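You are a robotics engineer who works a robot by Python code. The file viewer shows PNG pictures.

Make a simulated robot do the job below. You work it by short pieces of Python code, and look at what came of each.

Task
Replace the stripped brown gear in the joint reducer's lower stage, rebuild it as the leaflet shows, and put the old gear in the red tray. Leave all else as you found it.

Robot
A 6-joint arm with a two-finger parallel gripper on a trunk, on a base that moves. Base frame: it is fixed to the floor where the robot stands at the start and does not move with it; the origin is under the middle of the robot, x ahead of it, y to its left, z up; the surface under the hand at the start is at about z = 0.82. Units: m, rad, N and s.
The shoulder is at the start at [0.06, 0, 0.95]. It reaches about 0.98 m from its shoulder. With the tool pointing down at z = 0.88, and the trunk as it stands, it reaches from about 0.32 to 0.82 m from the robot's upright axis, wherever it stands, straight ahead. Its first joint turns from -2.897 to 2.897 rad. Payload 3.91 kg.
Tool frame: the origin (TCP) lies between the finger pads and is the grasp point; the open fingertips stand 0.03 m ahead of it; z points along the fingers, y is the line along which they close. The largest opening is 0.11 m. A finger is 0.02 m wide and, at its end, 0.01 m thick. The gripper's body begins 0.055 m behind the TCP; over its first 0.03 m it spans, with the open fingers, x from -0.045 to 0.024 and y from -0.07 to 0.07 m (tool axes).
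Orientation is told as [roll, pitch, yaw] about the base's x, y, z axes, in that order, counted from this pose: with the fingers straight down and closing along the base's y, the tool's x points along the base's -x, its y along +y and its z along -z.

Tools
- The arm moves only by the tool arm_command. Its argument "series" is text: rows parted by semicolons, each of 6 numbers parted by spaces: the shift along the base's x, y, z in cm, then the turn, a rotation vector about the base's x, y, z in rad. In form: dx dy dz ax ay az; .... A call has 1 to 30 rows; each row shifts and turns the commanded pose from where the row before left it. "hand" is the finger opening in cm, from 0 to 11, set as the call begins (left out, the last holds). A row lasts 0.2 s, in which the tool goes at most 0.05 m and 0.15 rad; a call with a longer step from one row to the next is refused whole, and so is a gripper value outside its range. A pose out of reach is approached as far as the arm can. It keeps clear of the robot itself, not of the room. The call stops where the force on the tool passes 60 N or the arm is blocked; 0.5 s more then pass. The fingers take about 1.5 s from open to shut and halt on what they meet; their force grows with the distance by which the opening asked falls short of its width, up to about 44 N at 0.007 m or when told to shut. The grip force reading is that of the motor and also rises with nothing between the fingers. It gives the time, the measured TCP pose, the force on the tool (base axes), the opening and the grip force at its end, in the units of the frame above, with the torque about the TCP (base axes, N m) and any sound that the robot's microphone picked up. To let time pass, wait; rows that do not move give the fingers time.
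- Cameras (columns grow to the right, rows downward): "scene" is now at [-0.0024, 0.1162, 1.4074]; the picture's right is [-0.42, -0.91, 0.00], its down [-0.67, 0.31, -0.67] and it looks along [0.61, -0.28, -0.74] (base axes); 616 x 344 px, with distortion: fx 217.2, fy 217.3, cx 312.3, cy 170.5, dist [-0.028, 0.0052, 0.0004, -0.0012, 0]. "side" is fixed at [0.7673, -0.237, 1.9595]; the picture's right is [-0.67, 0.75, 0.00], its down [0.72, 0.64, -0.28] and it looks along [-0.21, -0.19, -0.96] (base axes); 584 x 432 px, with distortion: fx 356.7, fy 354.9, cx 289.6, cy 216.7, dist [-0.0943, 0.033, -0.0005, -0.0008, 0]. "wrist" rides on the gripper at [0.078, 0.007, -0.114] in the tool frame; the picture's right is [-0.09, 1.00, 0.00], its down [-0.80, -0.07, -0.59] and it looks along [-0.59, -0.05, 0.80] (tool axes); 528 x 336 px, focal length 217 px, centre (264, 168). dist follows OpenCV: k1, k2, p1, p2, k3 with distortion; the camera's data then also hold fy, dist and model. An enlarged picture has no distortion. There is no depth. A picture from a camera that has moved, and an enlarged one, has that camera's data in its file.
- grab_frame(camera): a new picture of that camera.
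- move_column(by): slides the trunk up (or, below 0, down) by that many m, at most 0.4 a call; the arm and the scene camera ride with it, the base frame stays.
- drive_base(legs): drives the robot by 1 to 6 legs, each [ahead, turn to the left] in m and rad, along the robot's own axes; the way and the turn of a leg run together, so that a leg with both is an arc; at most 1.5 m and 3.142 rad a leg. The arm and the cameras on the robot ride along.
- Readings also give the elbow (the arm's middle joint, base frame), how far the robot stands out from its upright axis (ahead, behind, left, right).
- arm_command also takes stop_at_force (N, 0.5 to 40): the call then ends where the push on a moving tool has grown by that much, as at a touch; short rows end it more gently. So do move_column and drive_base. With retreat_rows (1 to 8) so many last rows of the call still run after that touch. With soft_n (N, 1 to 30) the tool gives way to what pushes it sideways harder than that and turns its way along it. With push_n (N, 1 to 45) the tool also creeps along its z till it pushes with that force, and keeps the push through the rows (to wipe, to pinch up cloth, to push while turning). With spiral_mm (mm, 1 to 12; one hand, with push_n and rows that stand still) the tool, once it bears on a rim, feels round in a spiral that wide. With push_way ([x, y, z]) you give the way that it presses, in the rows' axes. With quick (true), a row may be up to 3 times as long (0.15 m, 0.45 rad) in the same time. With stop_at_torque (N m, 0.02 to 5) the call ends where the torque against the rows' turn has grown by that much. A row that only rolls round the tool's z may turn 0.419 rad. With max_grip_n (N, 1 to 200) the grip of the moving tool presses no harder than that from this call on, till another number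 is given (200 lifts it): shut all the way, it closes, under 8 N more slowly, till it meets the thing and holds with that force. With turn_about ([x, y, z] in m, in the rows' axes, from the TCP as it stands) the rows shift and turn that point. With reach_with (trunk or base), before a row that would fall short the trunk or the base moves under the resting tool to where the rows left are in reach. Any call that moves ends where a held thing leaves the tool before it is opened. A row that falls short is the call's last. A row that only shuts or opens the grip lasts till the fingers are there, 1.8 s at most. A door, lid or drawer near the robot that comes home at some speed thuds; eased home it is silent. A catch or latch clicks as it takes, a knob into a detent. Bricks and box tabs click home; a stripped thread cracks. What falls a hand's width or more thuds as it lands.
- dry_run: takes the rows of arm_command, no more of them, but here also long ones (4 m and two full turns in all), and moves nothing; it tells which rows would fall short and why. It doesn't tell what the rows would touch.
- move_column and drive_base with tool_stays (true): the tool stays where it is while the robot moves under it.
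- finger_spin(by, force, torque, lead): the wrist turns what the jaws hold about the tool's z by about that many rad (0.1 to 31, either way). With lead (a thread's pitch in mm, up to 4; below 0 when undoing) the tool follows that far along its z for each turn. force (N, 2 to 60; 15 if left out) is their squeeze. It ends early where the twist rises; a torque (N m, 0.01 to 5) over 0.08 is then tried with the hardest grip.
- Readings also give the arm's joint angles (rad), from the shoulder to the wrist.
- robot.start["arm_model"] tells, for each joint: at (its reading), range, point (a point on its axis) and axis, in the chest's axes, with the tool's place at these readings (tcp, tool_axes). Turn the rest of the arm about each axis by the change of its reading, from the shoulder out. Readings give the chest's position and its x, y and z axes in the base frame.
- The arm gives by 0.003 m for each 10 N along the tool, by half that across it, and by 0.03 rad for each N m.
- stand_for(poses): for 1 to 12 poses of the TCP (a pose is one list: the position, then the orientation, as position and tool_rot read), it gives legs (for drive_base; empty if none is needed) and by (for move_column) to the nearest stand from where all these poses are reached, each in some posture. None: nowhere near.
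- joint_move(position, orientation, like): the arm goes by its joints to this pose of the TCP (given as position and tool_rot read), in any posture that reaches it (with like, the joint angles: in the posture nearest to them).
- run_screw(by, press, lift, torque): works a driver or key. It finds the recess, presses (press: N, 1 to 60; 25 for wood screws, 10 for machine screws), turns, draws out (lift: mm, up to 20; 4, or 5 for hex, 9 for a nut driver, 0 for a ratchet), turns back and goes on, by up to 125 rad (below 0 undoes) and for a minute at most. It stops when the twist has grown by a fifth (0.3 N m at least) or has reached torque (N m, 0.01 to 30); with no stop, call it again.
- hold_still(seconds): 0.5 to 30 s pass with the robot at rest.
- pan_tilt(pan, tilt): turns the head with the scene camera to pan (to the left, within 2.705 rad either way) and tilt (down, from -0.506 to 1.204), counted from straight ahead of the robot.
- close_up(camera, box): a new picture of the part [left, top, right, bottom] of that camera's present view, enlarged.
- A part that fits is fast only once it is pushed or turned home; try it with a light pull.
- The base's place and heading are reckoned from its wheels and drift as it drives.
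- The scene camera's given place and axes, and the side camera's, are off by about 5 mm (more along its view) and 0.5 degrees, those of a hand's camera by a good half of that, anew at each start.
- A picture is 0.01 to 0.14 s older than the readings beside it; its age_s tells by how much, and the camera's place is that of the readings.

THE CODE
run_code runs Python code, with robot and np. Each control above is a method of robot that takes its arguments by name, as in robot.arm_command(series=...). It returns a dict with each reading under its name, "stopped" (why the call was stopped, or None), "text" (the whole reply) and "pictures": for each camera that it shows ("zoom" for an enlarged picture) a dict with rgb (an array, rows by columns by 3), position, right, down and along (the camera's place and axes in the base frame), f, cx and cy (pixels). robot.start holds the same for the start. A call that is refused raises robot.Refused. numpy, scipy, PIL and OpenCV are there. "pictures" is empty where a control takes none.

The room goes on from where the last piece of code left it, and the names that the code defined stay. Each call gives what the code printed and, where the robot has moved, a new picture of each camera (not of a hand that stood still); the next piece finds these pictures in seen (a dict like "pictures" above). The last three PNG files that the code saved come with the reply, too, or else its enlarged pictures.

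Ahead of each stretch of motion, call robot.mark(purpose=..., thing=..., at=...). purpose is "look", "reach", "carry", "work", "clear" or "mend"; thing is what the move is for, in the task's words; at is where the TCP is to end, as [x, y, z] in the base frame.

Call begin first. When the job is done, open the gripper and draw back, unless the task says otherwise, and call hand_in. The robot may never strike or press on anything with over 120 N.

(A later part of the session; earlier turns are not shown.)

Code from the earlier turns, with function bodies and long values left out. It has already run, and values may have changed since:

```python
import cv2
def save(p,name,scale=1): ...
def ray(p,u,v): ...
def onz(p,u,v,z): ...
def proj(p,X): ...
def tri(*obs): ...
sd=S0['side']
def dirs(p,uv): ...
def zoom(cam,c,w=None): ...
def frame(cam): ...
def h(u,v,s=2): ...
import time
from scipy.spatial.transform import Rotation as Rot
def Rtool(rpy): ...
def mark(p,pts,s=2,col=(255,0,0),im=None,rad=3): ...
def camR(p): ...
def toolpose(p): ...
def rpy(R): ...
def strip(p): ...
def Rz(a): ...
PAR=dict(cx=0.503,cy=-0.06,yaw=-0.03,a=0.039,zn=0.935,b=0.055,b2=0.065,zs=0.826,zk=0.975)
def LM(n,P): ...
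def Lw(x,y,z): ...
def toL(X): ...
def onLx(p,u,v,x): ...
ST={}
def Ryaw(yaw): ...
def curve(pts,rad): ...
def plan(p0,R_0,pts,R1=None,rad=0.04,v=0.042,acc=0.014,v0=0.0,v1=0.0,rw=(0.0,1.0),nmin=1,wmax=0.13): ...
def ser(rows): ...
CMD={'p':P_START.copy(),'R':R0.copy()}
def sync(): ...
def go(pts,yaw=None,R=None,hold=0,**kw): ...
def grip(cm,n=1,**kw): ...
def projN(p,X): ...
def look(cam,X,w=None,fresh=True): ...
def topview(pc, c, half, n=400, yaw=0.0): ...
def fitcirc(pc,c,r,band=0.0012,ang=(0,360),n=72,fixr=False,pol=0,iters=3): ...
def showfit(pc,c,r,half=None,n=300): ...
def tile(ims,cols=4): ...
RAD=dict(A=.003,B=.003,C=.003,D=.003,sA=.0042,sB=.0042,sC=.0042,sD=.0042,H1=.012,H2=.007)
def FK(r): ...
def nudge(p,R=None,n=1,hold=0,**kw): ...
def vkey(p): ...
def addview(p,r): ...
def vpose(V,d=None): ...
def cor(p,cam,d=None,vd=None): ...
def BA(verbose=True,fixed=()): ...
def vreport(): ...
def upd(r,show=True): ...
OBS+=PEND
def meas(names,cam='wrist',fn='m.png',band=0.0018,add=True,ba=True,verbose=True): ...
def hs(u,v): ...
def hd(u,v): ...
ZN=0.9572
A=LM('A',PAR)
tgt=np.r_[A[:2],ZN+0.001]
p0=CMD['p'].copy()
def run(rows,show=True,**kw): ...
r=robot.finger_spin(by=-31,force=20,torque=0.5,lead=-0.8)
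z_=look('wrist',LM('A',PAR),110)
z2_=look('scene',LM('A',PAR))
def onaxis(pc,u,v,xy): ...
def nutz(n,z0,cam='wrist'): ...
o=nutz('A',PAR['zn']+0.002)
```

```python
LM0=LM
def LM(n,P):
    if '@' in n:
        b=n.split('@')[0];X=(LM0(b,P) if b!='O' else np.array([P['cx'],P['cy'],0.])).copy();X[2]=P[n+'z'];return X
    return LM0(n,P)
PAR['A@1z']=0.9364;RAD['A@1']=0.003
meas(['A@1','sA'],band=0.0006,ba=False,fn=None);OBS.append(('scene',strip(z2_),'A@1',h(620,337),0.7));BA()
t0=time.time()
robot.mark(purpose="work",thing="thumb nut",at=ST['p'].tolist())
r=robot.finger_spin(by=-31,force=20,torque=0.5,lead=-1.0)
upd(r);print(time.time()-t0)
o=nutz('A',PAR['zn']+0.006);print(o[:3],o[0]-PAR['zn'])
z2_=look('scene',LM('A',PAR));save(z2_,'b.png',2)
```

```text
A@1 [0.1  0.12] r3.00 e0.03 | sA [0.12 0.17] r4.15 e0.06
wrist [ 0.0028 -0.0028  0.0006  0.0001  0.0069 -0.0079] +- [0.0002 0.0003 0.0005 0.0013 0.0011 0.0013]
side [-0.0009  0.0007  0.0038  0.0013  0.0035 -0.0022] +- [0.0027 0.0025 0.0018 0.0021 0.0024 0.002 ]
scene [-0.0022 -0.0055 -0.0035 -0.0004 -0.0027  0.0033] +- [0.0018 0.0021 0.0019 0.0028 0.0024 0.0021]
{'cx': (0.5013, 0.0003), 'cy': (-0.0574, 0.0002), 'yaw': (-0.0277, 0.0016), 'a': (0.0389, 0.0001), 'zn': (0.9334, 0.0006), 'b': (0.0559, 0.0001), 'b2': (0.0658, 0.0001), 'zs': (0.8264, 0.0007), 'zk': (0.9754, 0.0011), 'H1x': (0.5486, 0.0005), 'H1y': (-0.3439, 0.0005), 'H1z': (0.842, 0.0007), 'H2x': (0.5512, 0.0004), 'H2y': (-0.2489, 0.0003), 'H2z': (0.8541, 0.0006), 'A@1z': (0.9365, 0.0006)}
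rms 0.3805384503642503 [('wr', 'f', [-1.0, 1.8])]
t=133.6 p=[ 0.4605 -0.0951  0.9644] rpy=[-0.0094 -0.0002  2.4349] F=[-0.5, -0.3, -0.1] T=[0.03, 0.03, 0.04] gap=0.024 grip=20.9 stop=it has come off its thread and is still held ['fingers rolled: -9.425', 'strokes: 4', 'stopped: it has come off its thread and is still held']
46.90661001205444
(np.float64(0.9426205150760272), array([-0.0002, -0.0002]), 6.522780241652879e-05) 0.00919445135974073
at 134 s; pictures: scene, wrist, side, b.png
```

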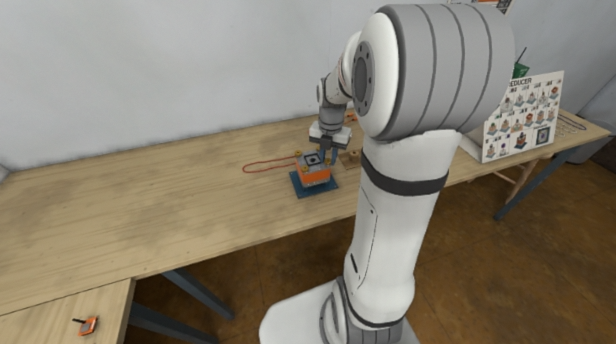

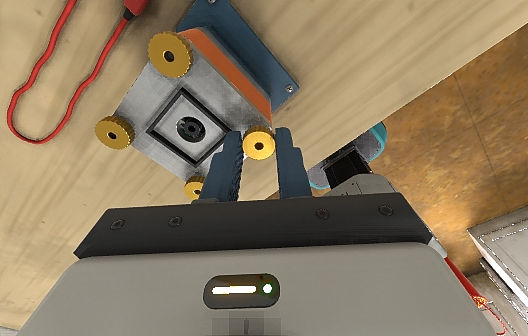

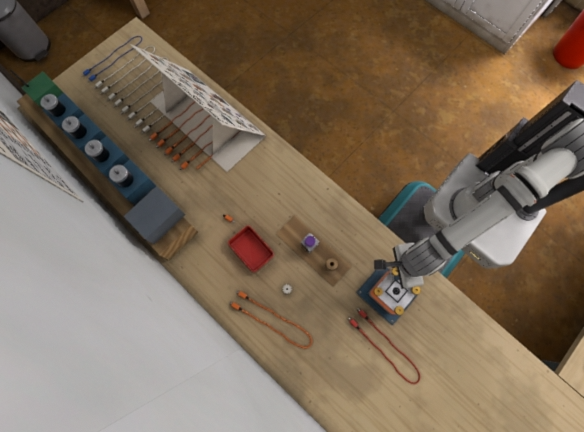

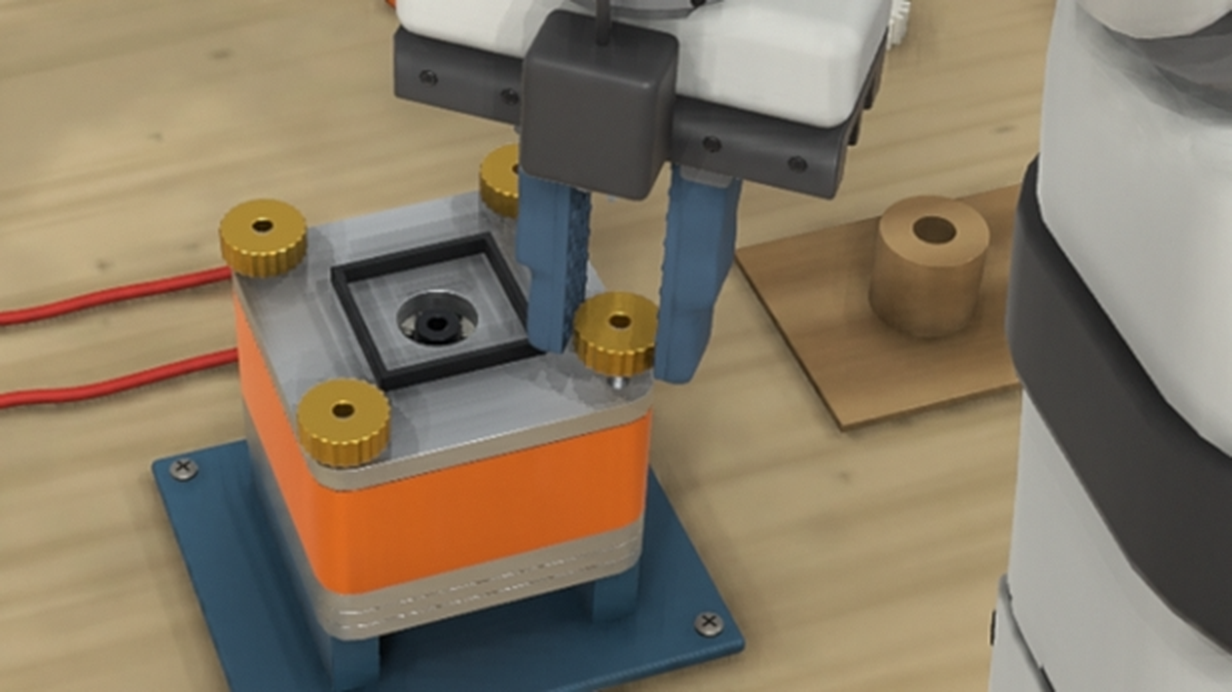

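```python
sdf=cor(frame('side'),'side')
sd0=cor(sd,'side')
T=topview(sd0,[0.6,-0.1,0.82],0.55,1100)
T=T.copy()
for x in np.arange(0.1,1.11,0.1):
    v=int((0.6+0.55-x)*1000);cv2.line(T,(0,v),(1099,v),(0,255,255),1);cv2.putText(T,f'{x:.1f}',(2,v-2),0,0.5,(255,255,255),1)
for y in np.arange(-0.6,0.41,0.1):
    u=int((-0.1+0.55-y)*1000);cv2.line(T,(u,0),(u,1099),(0,255,255),1);cv2.putText(T,f'{y:.1f}',(u+2,312),0,0.5,(255,255,255),1)
save(T[290:850],'a.png')
def held(n_r=0.003,z=0.0218,band=0.0012,name=None):
    X=ST['p']+ST['R']@np.array([0,0,z]);p=look('wrist',X);pc=cor(p,'wrist')
    c,r_,e=fitcirc(pc,X,n_r,band=band);return ST['R'].T@(c-ST['p']),r_,e
print(held())
```

```text
(array([ 0.0004, -0.    ,  0.0218]), np.float64(0.0032388854602153176), 9.240439429732822e-05)
at 134 s; pictures: a.png
```

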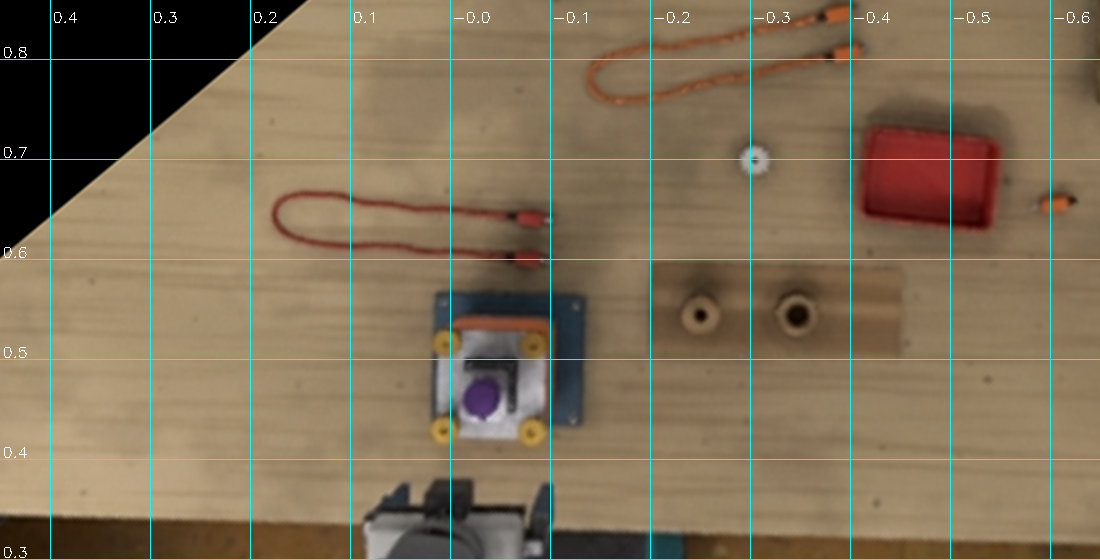

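```python
def yawof(R): return float(rpy(R)[2])
def resync(alpha=0.5,full=False):
    if full: CMD['p']=ST['p'].copy();CMD['R']=Ryaw(yawof(ST['R']));
    else: CMD['p']=CMD['p']+alpha*(ST['p']-CMD['p'])
    rv=Rot.from_matrix(ST['R']@CMD['R'].T).as_rotvec()
    CMD['R']=Rot.from_rotvec(rv*alpha).as_matrix()@CMD['R']
resync(0.5,True)
NUTP={'A':[0.395,0.10],'B':[0.447,0.10],'C':[0.499,0.10],'D':[0.551,0.10]}
q=np.r_[NUTP['A'],0.8545]
robot.mark(purpose="carry",thing="thumb nut",at=q.tolist())
p0=CMD['p'].copy()
r=go([[p0[0],p0[1],0.992],[q[0],q[1],0.992],q+[0,0,0.008]],rad=[0.015,0.07],yaw=0.9,rw=(0.1,0.9),wmax=0.145)
r=run([[0,0,-0.25,0,0,0]]*5,stop_at_force=3)
z_=look('wrist',ST['p']+[0,0,-0.025],110);save(z_,'a.png',2)
```

```text
t=137.3 p=[0.3945 0.1    0.8646] rpy=[-0.003   0.0017  0.9057] F=[0.2, 0.1, -1.1] T=[0.0, -0.02, 0.02] gap=0.0239 grip=26.1 stop=None []
   err mm [-0.5269 -0.043   2.0523] rot mrad [-3.2187 -1.2775  5.7357]
t=139.0 p=[0.396  0.1005 0.8549] rpy=[-0.0027  0.0019  0.9066] F=[0.3, 0.4, 1.7] T=[0.05, -0.02, 0.0] gap=0.0239 grip=25.8 stop=stopped in row 5: the force on the tool changed by as much as was asked; the commanded pose now lies on the row's line, as far along as the tool got ["stopped in row 5: the force on the tool changed by as much as was asked; the commanded pose now lies on the row's line, as far along as the tool got"]
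   err mm [0.9559 0.5245 0.    ] rot mrad [-3.1761 -0.9658  6.6127]
at 139 s; pictures: scene, wrist, side, a.png
```

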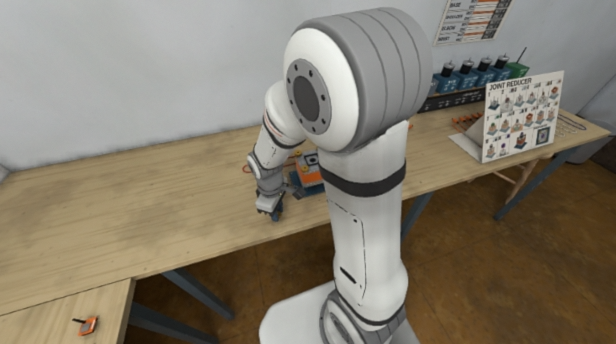

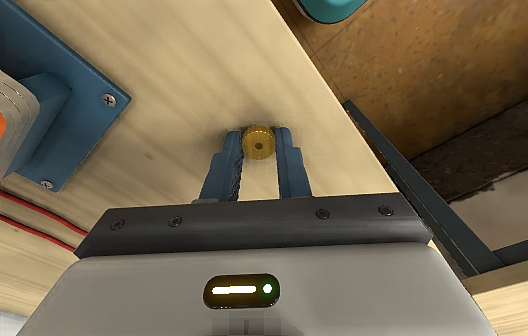

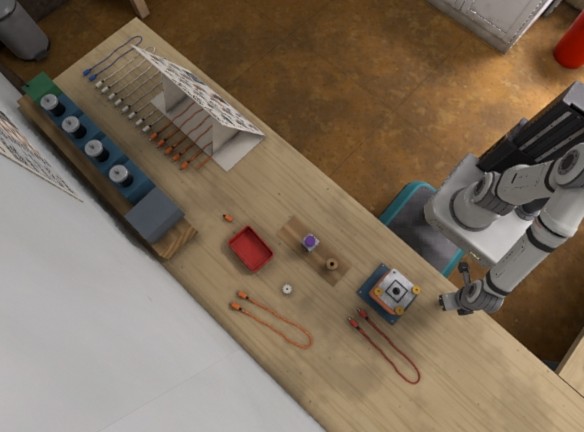

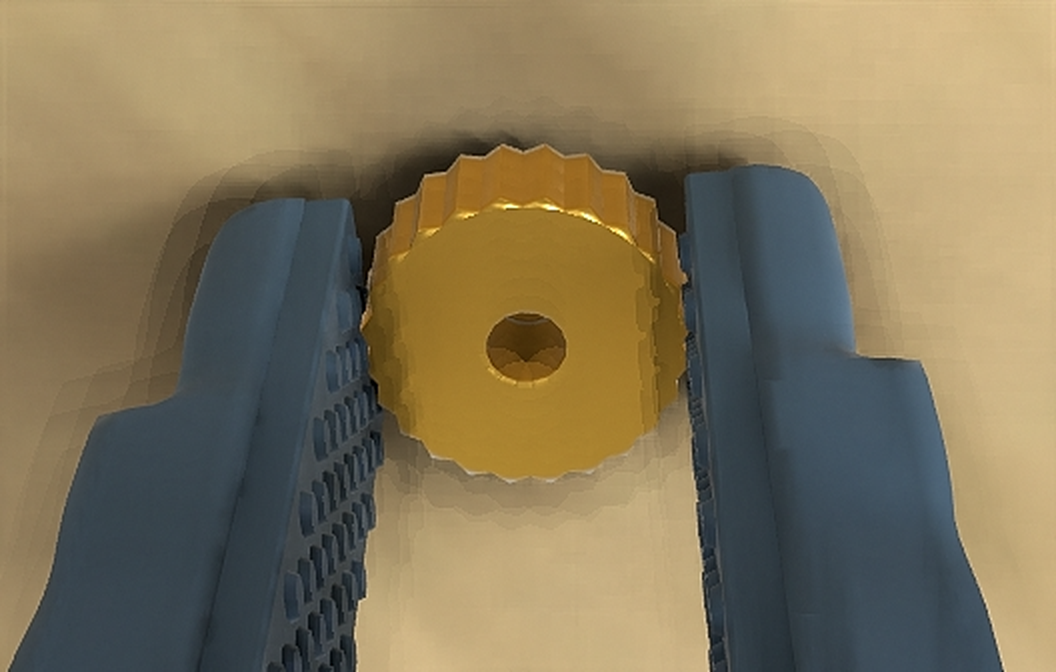

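```python
meas(['sB','sC'],fn=None)
PLACED={}
def remember(name,z,r):
    o,r_,e=held(r,z);PLACED[name]=ST['p']+ST['R']@o;print(name,'at',PLACED[name],'in hand',o,r_,e)
remember('nutA',0.0218,0.003)
def tip(z=0.03): return ST['p']+ST['R']@np.array([0,0,z])
def reach_nut(n,lms):
    ZN=PAR['zn']+0.0243
    tgt=np.r_[LM(n,PAR)[:2],ZN+0.0005]
    robot.mark(purpose="reach",thing="thumb nut",at=tgt.tolist())
    resync(0.5);p0=CMD['p'].copy()
    go([[p0[0],p0[1],0.992],[tgt[0],tgt[1],0.992],tgt],rad=[0.07,0.02],yaw=PAR['yaw'],rw=(0.05,0.85))
    meas(lms)
    need=np.r_[LM(n,PAR)[:2],ZN-0.027]-tip(0.027);print('need mm',need*1000,rpy(ST['R']))
    return need
robot.mark(purpose="clear",thing="thumb nut",at=(ST['p']+[0,0,0.03]).tolist())
grip(4.0)
need=reach_nut('B',['B','sA','sB','C'])
z_=look('wrist',Lw(-0.039,0,0.93),160);save(z_,'a.png',2)
```

```text
sB [-0.5   1.29] r4.15 e0.05 | sC [-1.1   1.27] r4.19 e0.06
nutA at [0.3955 0.0993 0.8333] in hand [0.0008 0.0001 0.0218] 0.0029544101440488343 1.7523401211018376e-05
t=139.6 p=[0.396  0.1008 0.8547] rpy=[-0.0026  0.0019  0.907 ] F=[0.4, -0.1, 0.0] T=[-0.04, 0.04, -0.03] gap=0.04 grip=0.0 stop=None ['mean force: [0.14, -0.34, 0.03]']
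   err mm [ 0.9816  0.7546 -0.177 ] rot mrad [-3.1111 -0.8827  7.0203]
t=142.3 p=[ 0.4625 -0.0176  0.9575] rpy=[-0.0048 -0.002  -0.0338] F=[0.2, 0.2, -0.2] T=[0.04, 0.06, -0.03] gap=0.04 grip=0.0 stop=None []
   err mm [-0.995  -0.4894 -0.5516] rot mrad [-4.8554 -1.8765 -5.6093]
B [-1.21  0.36] r2.96 e0.02 | sA [-0.91  0.87] r4.14 e0.04 | sB [-0.89  0.26] r4.13 e0.04 | C(BAD) [0.02 0.12] r3.33 e0.24
need mm [ 0.3109  0.931  -0.652 ] [-0.0051 -0.002  -0.0337]
at 142 s; pictures: scene, wrist, side, m.png, a.png
```

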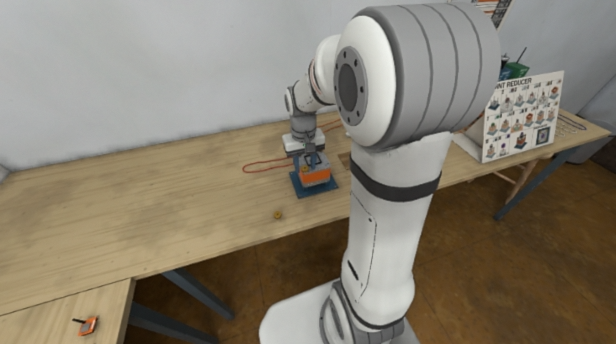

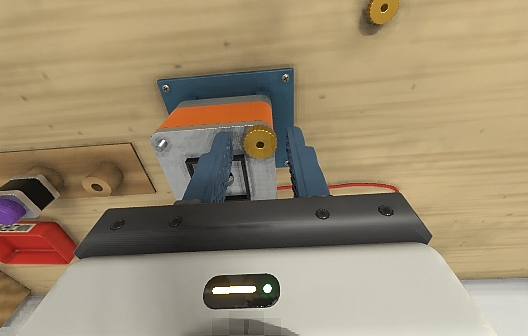

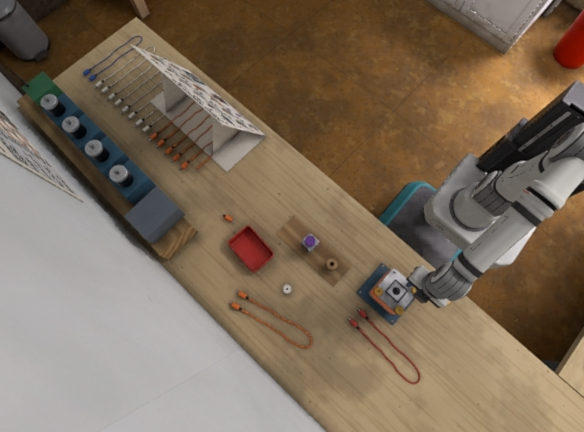

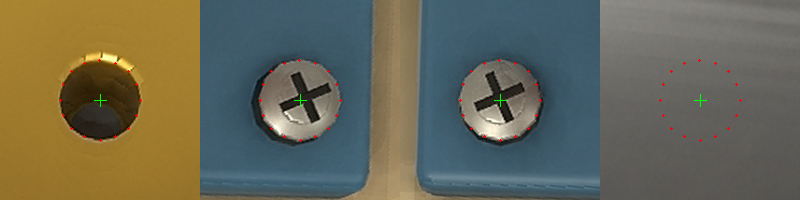

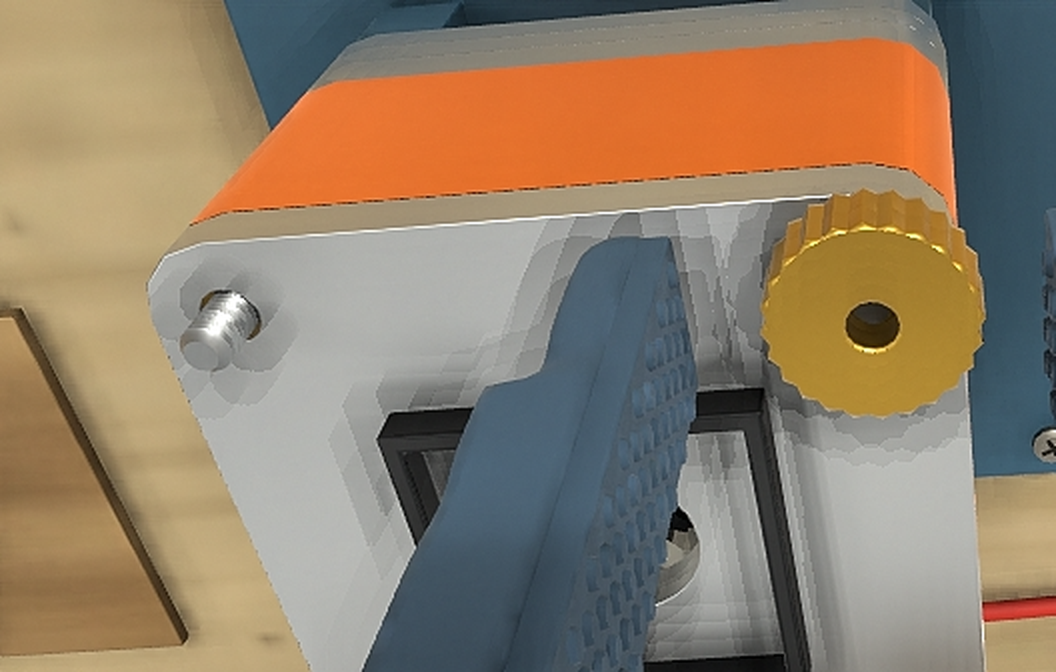

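```python
def spin_off(n,need):
    robot.mark(purpose="work",thing="thumb nut",at=(ST['p']+need).tolist())
    if np.linalg.norm(need[:2])>0.0005 or abs(need[2])>0.0008:
        run([np.r_[need*100,0,0,0]],hand=3.3)
    tot=0
    for i in range(3):
        r=robot.finger_spin(by=-31,force=20,torque=0.5,lead=-1.0);upd(r);tot+=r['fingers rolled']
        if r['stopped']: break
    print('total',tot)
    return 'come off' in (r['stopped'] or '')
ok=spin_off('B',need)
print(held(),nutz('B',PAR['zn']+0.009)[:3])
z2_=look('scene',LM('B',PAR));save(z2_,'b.png',2)
```

```text
t=143.0 p=[ 0.4633 -0.0171  0.9574] rpy=[-0.0049 -0.0029 -0.0322] F=[0.2, 0.2, 0.0] T=[-0.01, -0.01, -0.02] gap=0.0329 grip=0.1 stop=None []
   err mm [-0.4705 -0.894  -0.0629] rot mrad [-4.9667 -2.7796 -4.0569]
t=204.0 p=[ 0.4631 -0.0179  0.9607] rpy=[-0.0105  0.0084  2.5929] F=[0.0, 0.4, 0.5] T=[0.01, -0.01, -0.03] gap=0.0379 grip=0.0 stop=None ['mean force: [-0.22, -0.05, 0.29]', 'fingers rolled: -15.184', 'strokes: 6']
t=259.2 p=[ 0.4618 -0.0169  0.9672] rpy=[-0.0141  0.0066  2.598 ] F=[0.5, 0.3, -1.3] T=[0.02, -0.01, 0.0] gap=0.0235 grip=16.6 stop=it has come off its thread and is still held ['fingers rolled: -12.566', 'strokes: 5', 'stopped: it has come off its thread and is still held']
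total -27.75
(array([0.0013, 0.0002, 0.0218]), np.float64(0.0031733469943122056), 9.612977791661668e-05) (np.float64(0.9448307049003936), array([-0.0004, -0.0005]), 8.462192429375764e-05)
at 259 s; pictures: scene, wrist, side, b.png
```

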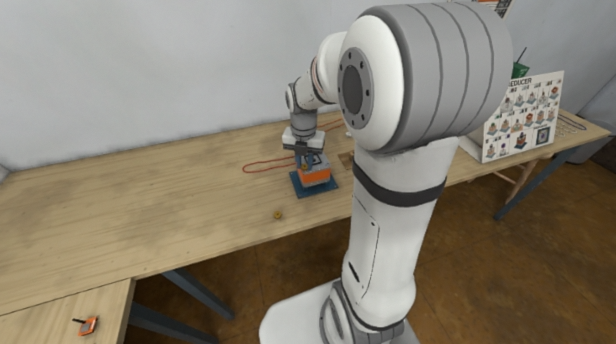

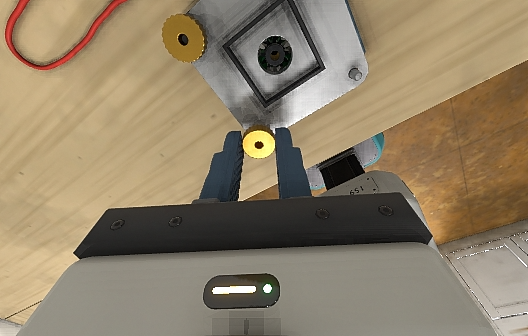

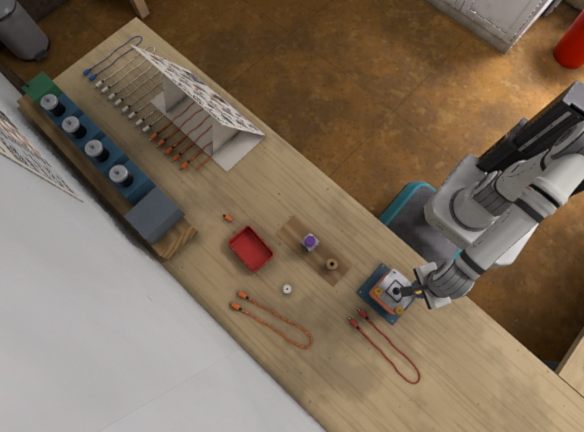

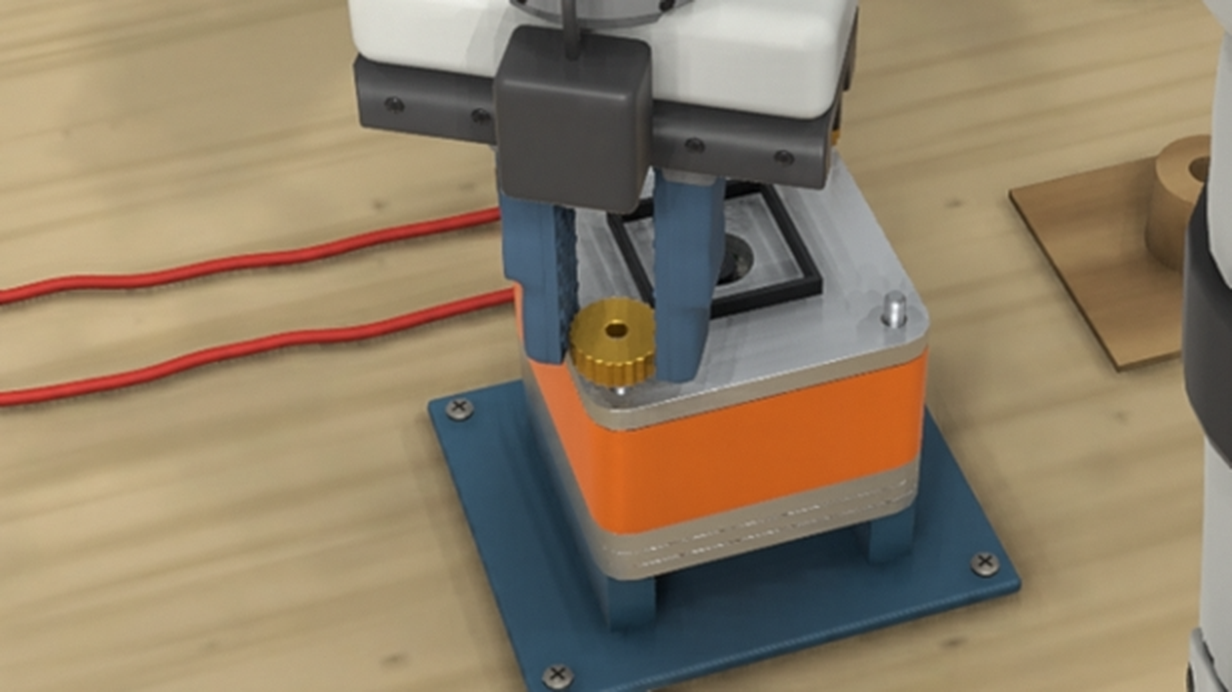

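```python
def place_nut(n):
    resync(0.8,True)
    q=np.r_[NUTP[n],0.8550]
    robot.mark(purpose="carry",thing="thumb nut",at=q.tolist())
    p0=CMD['p'].copy()
    go([[p0[0],p0[1],0.992],[q[0],q[1],0.992],q+[0,0,0.005]],rad=[0.015,0.06],yaw=0.9,rw=(0.1,0.9),wmax=0.145)
    r=run([[0,0,-0.25,0,0,0]]*5,stop_at_force=3)
    assert r['stopped']
    meas(['sB','sC'],fn=None);remember('nut'+n,0.0218+ST['p'][2]-0.855,0.003)
    robot.mark(purpose="clear",thing="thumb nut",at=(ST['p']+[0,0,0.03]).tolist())
    grip(3.8)
meas(['C'],fn=None)
place_nut('B')
need=reach_nut('C',['C','sA','sB','sC','sD'])
z_=look('wrist',Lw(0,0,0.93),260);save(z_,'a.png',2)
```

```text
C [-0.95  0.08] r3.01 e0.02
t=263.2 p=[0.4464 0.1006 0.8612] rpy=[-0.0031  0.0026  0.9018] F=[0.2, 0.2, 0.2] T=[0.04, -0.01, 0.02] gap=0.0232 grip=25.8 stop=None []
   err mm [-0.6282  0.5892  1.2221] rot mrad [-3.9496 -0.794   1.7903]
t=264.4 p=[0.4465 0.1006 0.8569] rpy=[-0.0022  0.0021  0.9015] F=[-0.6, 0.3, 1.2] T=[0.01, -0.02, 0.01] gap=0.0232 grip=25.5 stop=stopped in row 4: the force on the tool changed by as much as was asked; the commanded pose now lies on the row's line, as far along as the tool got ["stopped in row 4: the force on the tool changed by as much as was asked; the commanded pose now lies on the row's line, as far along as the tool got"]
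   err mm [-0.5149  0.5888  0.    ] rot mrad [-3.0575 -0.4078  1.4604]
sB [0.15 0.  ] r4.17 e0.04 | sC [ 0.14 -0.08] r4.19 e0.04
nutB at [0.4459 0.1    0.8332] in hand [0.0007 0.     0.0237] 0.0029468796775991286 1.902556713764673e-05
t=265.2 p=[0.4465 0.1006 0.8565] rpy=[-0.0019  0.0026  0.9015] F=[0.4, 0.9, 0.1] T=[0.02, 0.01, 0.01] gap=0.0383 grip=0.0 stop=None ['mean force: [-0.32, -0.3, 0.22]']
   err mm [-0.52    0.6031 -0.4066] rot mrad [-3.2214  0.1469  1.4891]
t=268.0 p=[ 0.5415 -0.0212  0.9586] rpy=[-0.0022  0.0009 -0.0294] F=[-0.4, -1.1, 0.3] T=[-0.01, 0.0, 0.02] gap=0.0383 grip=0.0 stop=None []
   err mm [ 0.3184 -1.9601  0.4201] rot mrad [-2.1473  0.9337 -1.6549]
C [-0.34 -0.35] r2.97 e0.02 | sC [-0.24 -0.51] r4.14 e0.04 | sD(BAD) [0.26 0.67] r4.18 e0.22
need mm [-0.5011  1.6626 -1.0844] [-0.0019  0.0009 -0.0293]
at 268 s; pictures: scene, wrist, side, m.png, a.png
```

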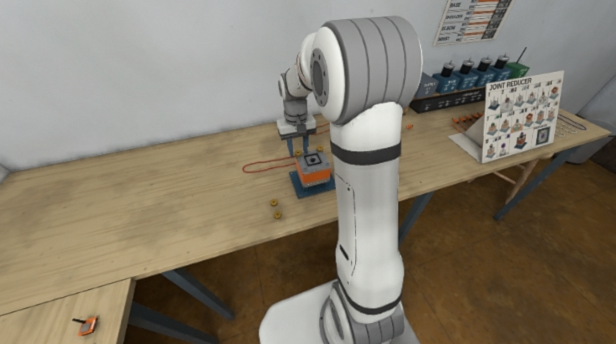

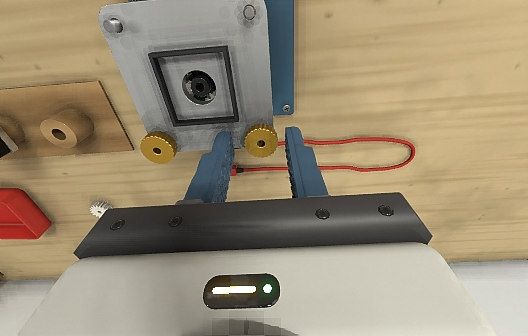

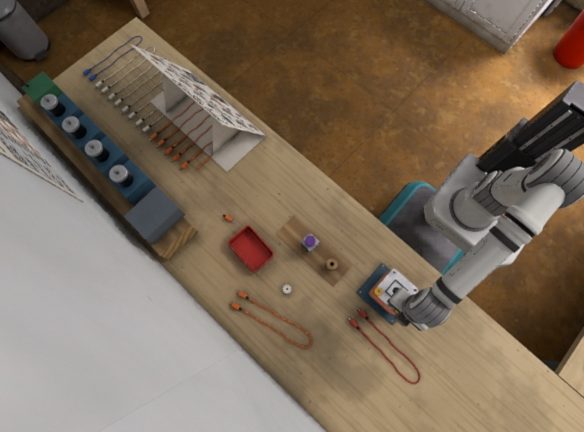

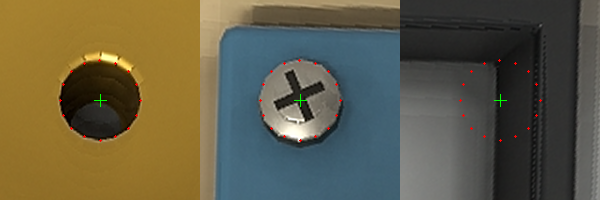

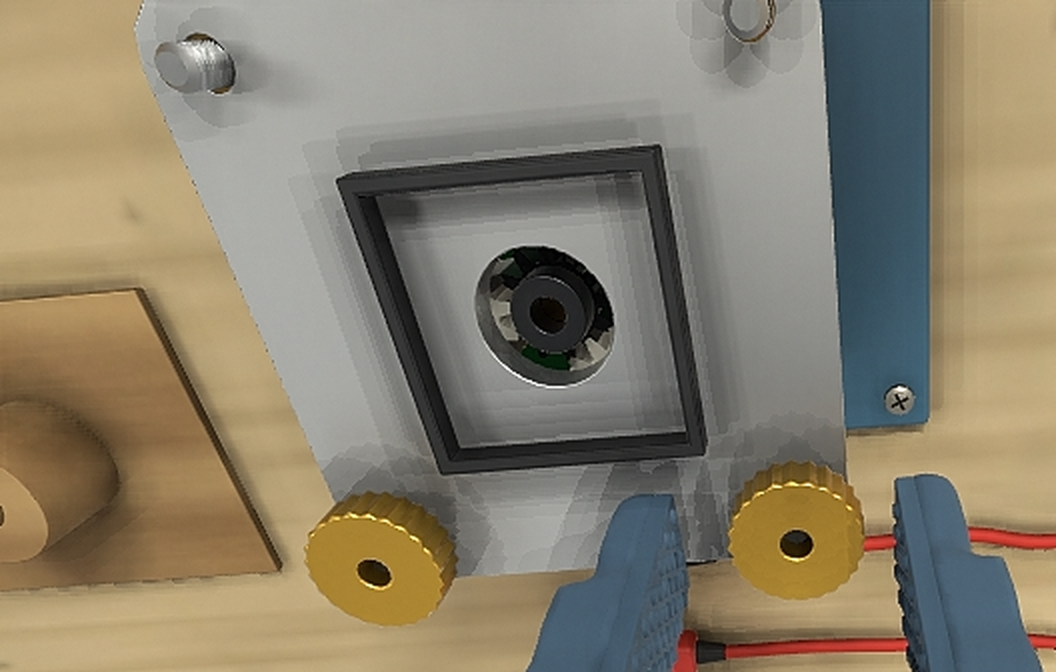

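```python
meas(['D','H2'],fn=None)
need=np.r_[LM('C',PAR)[:2],PAR['zn']+0.0243-0.027]-tip(0.027);print(need*1000)
ok=spin_off('C',need)
print(held())
z2_=look('scene',LM('C',PAR));save(z2_,'b.png',2)
```

```text
D [-0.04  0.26] r2.97 e0.03 | H2 [-0.17  0.37] r7.10 e0.03
[-0.3728  1.6832 -1.3771]
t=268.7 p=[ 0.5424 -0.0183  0.9564] rpy=[-0.0016  0.0008 -0.0294] F=[0.2, -0.1, 0.0] T=[0.02, -0.01, 0.0] gap=0.0332 grip=0.1 stop=None []
   err mm [ 1.5649 -0.7613 -0.3623] rot mrad [-1.5266  0.8548 -1.6869]
t=341.3 p=[ 0.5414 -0.0193  0.9608] rpy=[-0.0033 -0.0061  2.586 ] F=[0.4, -0.3, 0.1] T=[-0.03, 0.0, 0.01] gap=0.0382 grip=0.0 stop=None ['mean force: [-0.2, -0.1, -0.04]', 'fingers rolled: -18.326', 'strokes: 7']
t=383.8 p=[ 0.5418 -0.0187  0.9678] rpy=[ 0.0028 -0.0039  2.5828] F=[-0.1, -0.3, -0.7] T=[0.03, -0.01, 0.02] gap=0.0242 grip=17.6 stop=it has come off its thread and is still held ['fingers rolled: -9.425', 'strokes: 4', 'stopped: it has come off its thread and is still held']
total -27.751
(array([0.0019, 0.0002, 0.0218]), np.float64(0.002931224729380866), 1.864466737424588e-05)
at 384 s; pictures: scene, wrist, side, b.png
```

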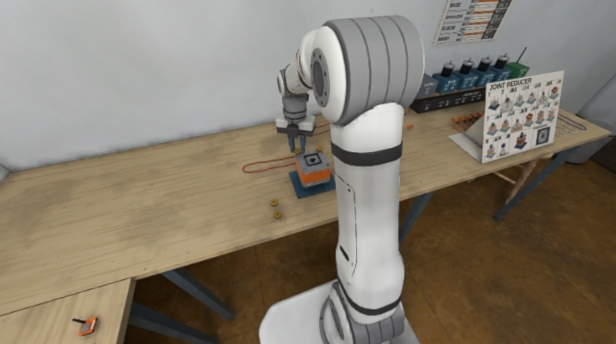

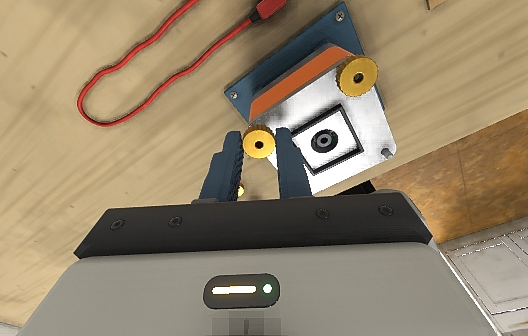

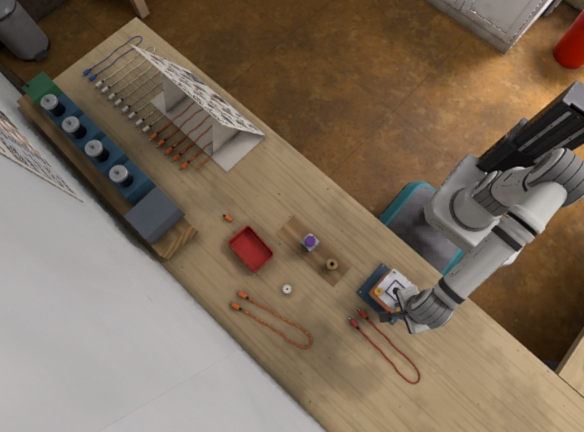

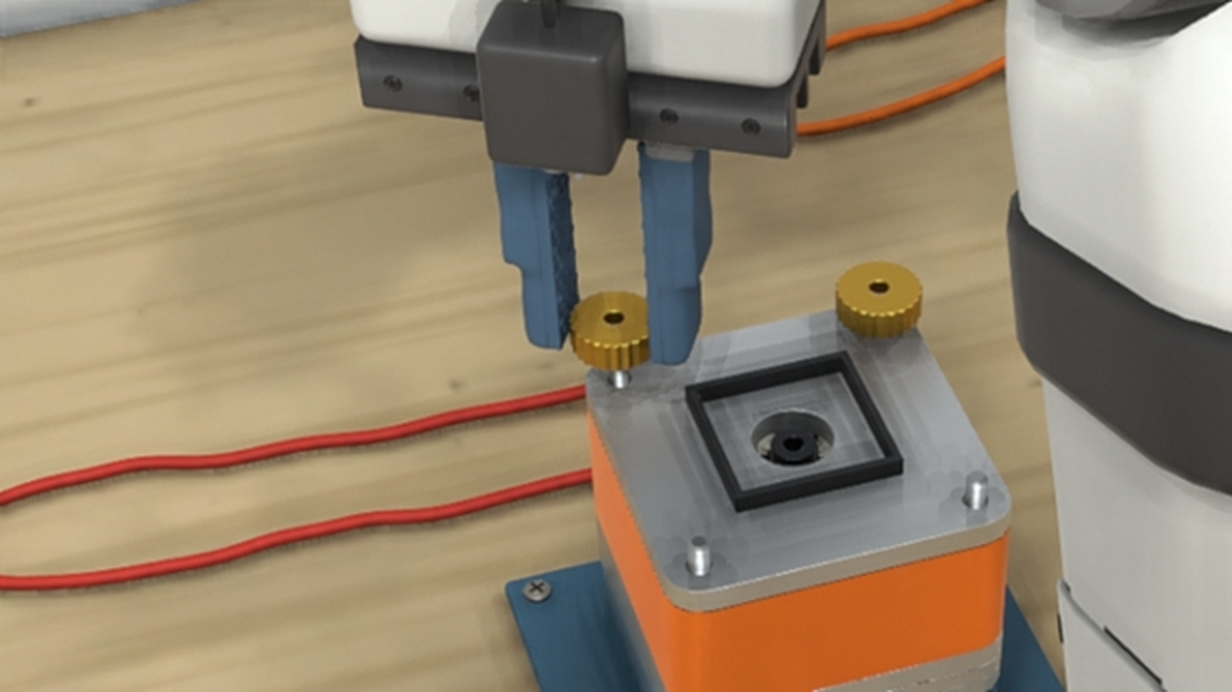

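```python
meas(['D','sC','sD'],fn=None)
place_nut('C')
need=reach_nut('D',['D','sC','sD','H2'])
BA()
```

```text
D [-0.34  0.59] r3.00 e0.02 | sC [-0.22  0.5 ] r4.16 e0.04 | sD [-0.42  0.62] r4.16 e0.04
t=387.7 p=[0.4992 0.0993 0.8608] rpy=[ 0.001  -0.0018  0.9049] F=[0.5, -0.8, -0.5] T=[0.01, 0.02, 0.01] gap=0.024 grip=25.4 stop=None []
   err mm [ 0.2117 -0.7495  0.8311] rot mrad [ 2.033  -0.334   4.9319]
t=389.0 p=[0.4988 0.0995 0.8568] rpy=[ 0.0013 -0.0015  0.9046] F=[0.3, 0.5, 0.0] T=[-0.03, 0.03, -0.02] gap=0.024 grip=25.4 stop=stopped in row 4: the force on the tool changed by as much as was asked; the commanded pose now lies on the row's line, as far along as the tool got ["stopped in row 4: the force on the tool changed by as much as was asked; the commanded pose now lies on the row's line, as far along as the tool got"]
   err mm [-0.1571 -0.5288  0.    ] rot mrad [1.9504 0.1078 4.6446]
sC [-0.24  0.42] r4.17 e0.04
nutC at [0.4983 0.0987 0.8332] in hand [0.0008 0.0001 0.0237] 0.0029798787763218506 1.9011992876643083e-05
t=389.5 p=[0.4989 0.0995 0.8566] rpy=[ 0.0014 -0.0009  0.9046] F=[-0.5, 0.2, 0.0] T=[0.02, 0.03, 0.0] gap=0.0377 grip=0.1 stop=None ['mean force: [0.24, -0.29, 0.14]']
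   err mm [-0.1028 -0.4992 -0.1744] rot mrad [1.5997 0.5756 4.5971]
t=392.4 p=[ 0.5379 -0.0971  0.9597] rpy=[-0.0017 -0.0028 -0.0298] F=[-0.1, -0.6, -0.1] T=[-0.01, -0.03, -0.01] gap=0.0377 grip=0.0 stop=None []
   err mm [-1.02    0.0809  1.5274] rot mrad [-1.7837 -2.7462 -2.3519]
D [ 0.44 -0.47] r2.98 e0.02 | sC(BAD) [0.7  0.48] r4.16 e0.20 | sD [ 0.47 -0.47] r4.17 e0.06 | H2 [ 0.42 -0.4 ] r7.11 e0.04
need mm [ 1.3195 -0.4541 -1.9749] [-0.0017 -0.0027 -0.0298]
wrist [ 0.0029 -0.0029 -0.0001  0.0001  0.0071 -0.0084] +- [0.0002 0.0003 0.0004 0.0009 0.0008 0.0009]
side [-0.0007  0.0003  0.0029  0.0012  0.0034 -0.002 ] +- [0.0026 0.0024 0.0016 0.0021 0.0023 0.0017]
scene [-0.002  -0.0052 -0.005  -0.0005 -0.0032  0.0028] +- [0.0017 0.002  0.0016 0.0027 0.0023 0.0019]
{'cx': (0.5011, 0.0002), 'cy': (-0.0571, 0.0002), 'yaw': (-0.0275, 0.0011), 'a': (0.039, 0.0001), 'zn': (0.9334, 0.0005), 'b': (0.056, 0.0001), 'b2': (0.066, 0.0001), 'zs': (0.8261, 0.0005), 'zk': (0.9755, 0.0011), 'H1x': (0.5483, 0.0004), 'H1y': (-0.3439, 0.0004), 'H1z': (0.842, 0.0006), 'H2x': (0.5509, 0.0003), 'H2y': (-0.2487, 0.0003), 'H2z': (0.8543, 0.0005), 'A@1z': (0.9364, 0.0005)}
rms 0.403008026600525 [('wr', 'f', [-1.8, 2.1])]
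at 392 s; pictures: scene, wrist, side, m.png
```

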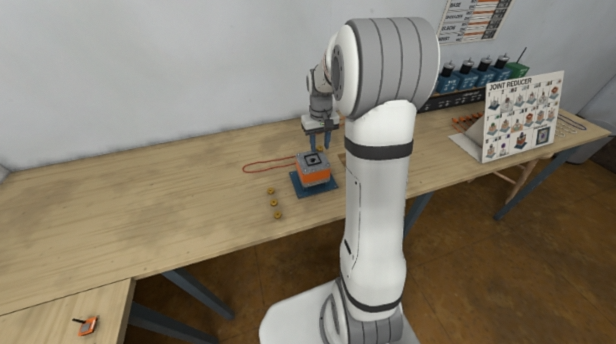

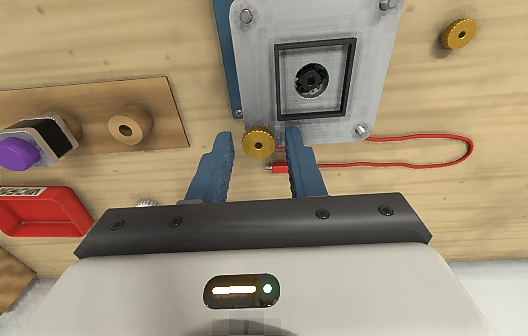

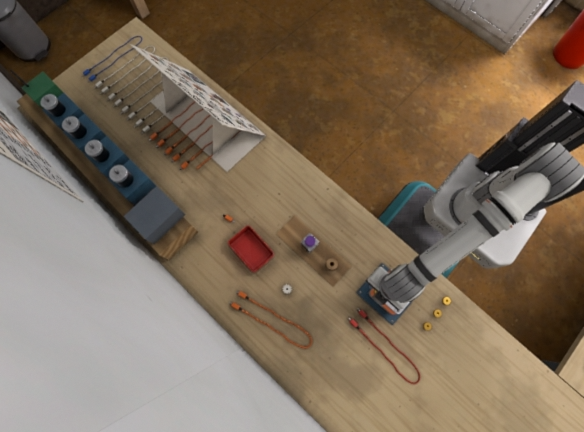

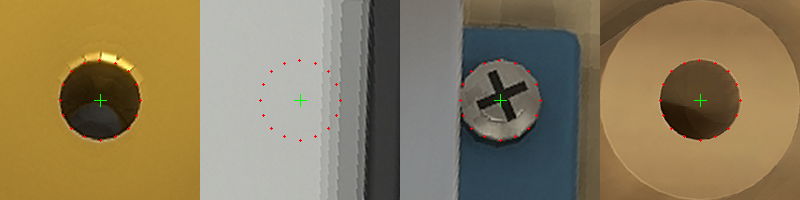

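```python
need=np.r_[LM('D',PAR)[:2],PAR['zn']+0.0243-0.027]-tip(0.027);print(need*1000)
ok=spin_off('D',need*0.85)
print(held())
assert ok
meas(['sC','sD','sA','H2'],fn=None)
place_nut('D')
zs3=look('scene',Lw(0,0,0.90));save(zs3,'a.png',2)
zd3=look('side',Lw(0,0,0.92));save(zd3,'b.png',2)
```

```text
[ 1.3195 -0.4541 -1.9469]
t=393.2 p=[ 0.5394 -0.097   0.9579] rpy=[-0.0015 -0.0016 -0.0292] F=[-0.4, -0.2, -0.2] T=[0.01, -0.05, -0.02] gap=0.0331 grip=0.1 stop=None []
   err mm [-0.7008  0.4909  1.3511] rot mrad [-1.5661 -1.5238 -1.7873]
t=454.6 p=[ 0.5391 -0.0976  0.9601] rpy=[ 0.0038 -0.0004  2.419 ] F=[-0.7, 0.1, 1.0] T=[0.0, 0.02, -0.05] gap=0.0379 grip=0.1 stop=None ['mean force: [-0.01, -0.03, -0.09]', 'fingers rolled: -15.01', 'strokes: 6']
t=510.2 p=[ 0.5399 -0.0968  0.9672] rpy=[0.009  0.0025 2.4226] F=[-0.6, -0.8, -0.6] T=[-0.02, -0.01, 0.0] gap=0.0237 grip=16.5 stop=it has come off its thread and is still held ['fingers rolled: -12.566', 'strokes: 5', 'stopped: it has come off its thread and is still held']
total -27.576
(array([0.0014, 0.0002, 0.0218]), np.float64(0.003267653413764774), 0.0001021704722227281)
sC [ 0.19 -0.03] r4.17 e0.07 | sD [-0.03 -0.11] r4.13 e0.06 | sA(BAD) [1.14 0.08] r3.94 e0.21
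t=513.9 p=[0.5498 0.101  0.8596] rpy=[0.0043 0.0003 0.902 ] F=[-0.3, 0.6, -0.1] T=[-0.01, -0.02, -0.03] gap=0.0234 grip=25.4 stop=None []
   err mm [-1.2201  1.0079 -0.3844] rot mrad [2.4041 3.5401 2.0024]
t=515.1 p=[0.5504 0.1007 0.8563] rpy=[0.0037 0.0017 0.9024] F=[0.4, 0.4, 1.5] T=[-0.01, -0.01, 0.0] gap=0.0234 grip=25.6 stop=stopped in row 3: the force on the tool changed by as much as was asked; the commanded pose now lies on the row's line, as far along as the tool got ["stopped in row 3: the force on the tool changed by as much as was asked; the commanded pose now lies on the row's line, as far along as the tool got"]
   err mm [-0.5784  0.7343  0.    ] rot mrad [0.9849 3.9847 2.3655]
sC [0.45 0.23] r4.18 e0.04
nutD at [0.5493 0.0998 0.8332] in hand [0.0011 0.0001 0.023 ] 0.002966587617948331 1.751999836944562e-05
t=515.6 p=[0.5504 0.1008 0.856 ] rpy=[0.0044 0.002  0.9022] F=[-0.8, -0.9, 0.3] T=[-0.02, 0.02, 0.0] gap=0.0382 grip=0.1 stop=None ['mean force: [0.11, 0.07, 0.26]']
   err mm [-0.5542  0.7584 -0.3405] rot mrad [1.1317 4.6617 2.1995]
at 516 s; pictures: scene, wrist, side, a.png, b.png
```

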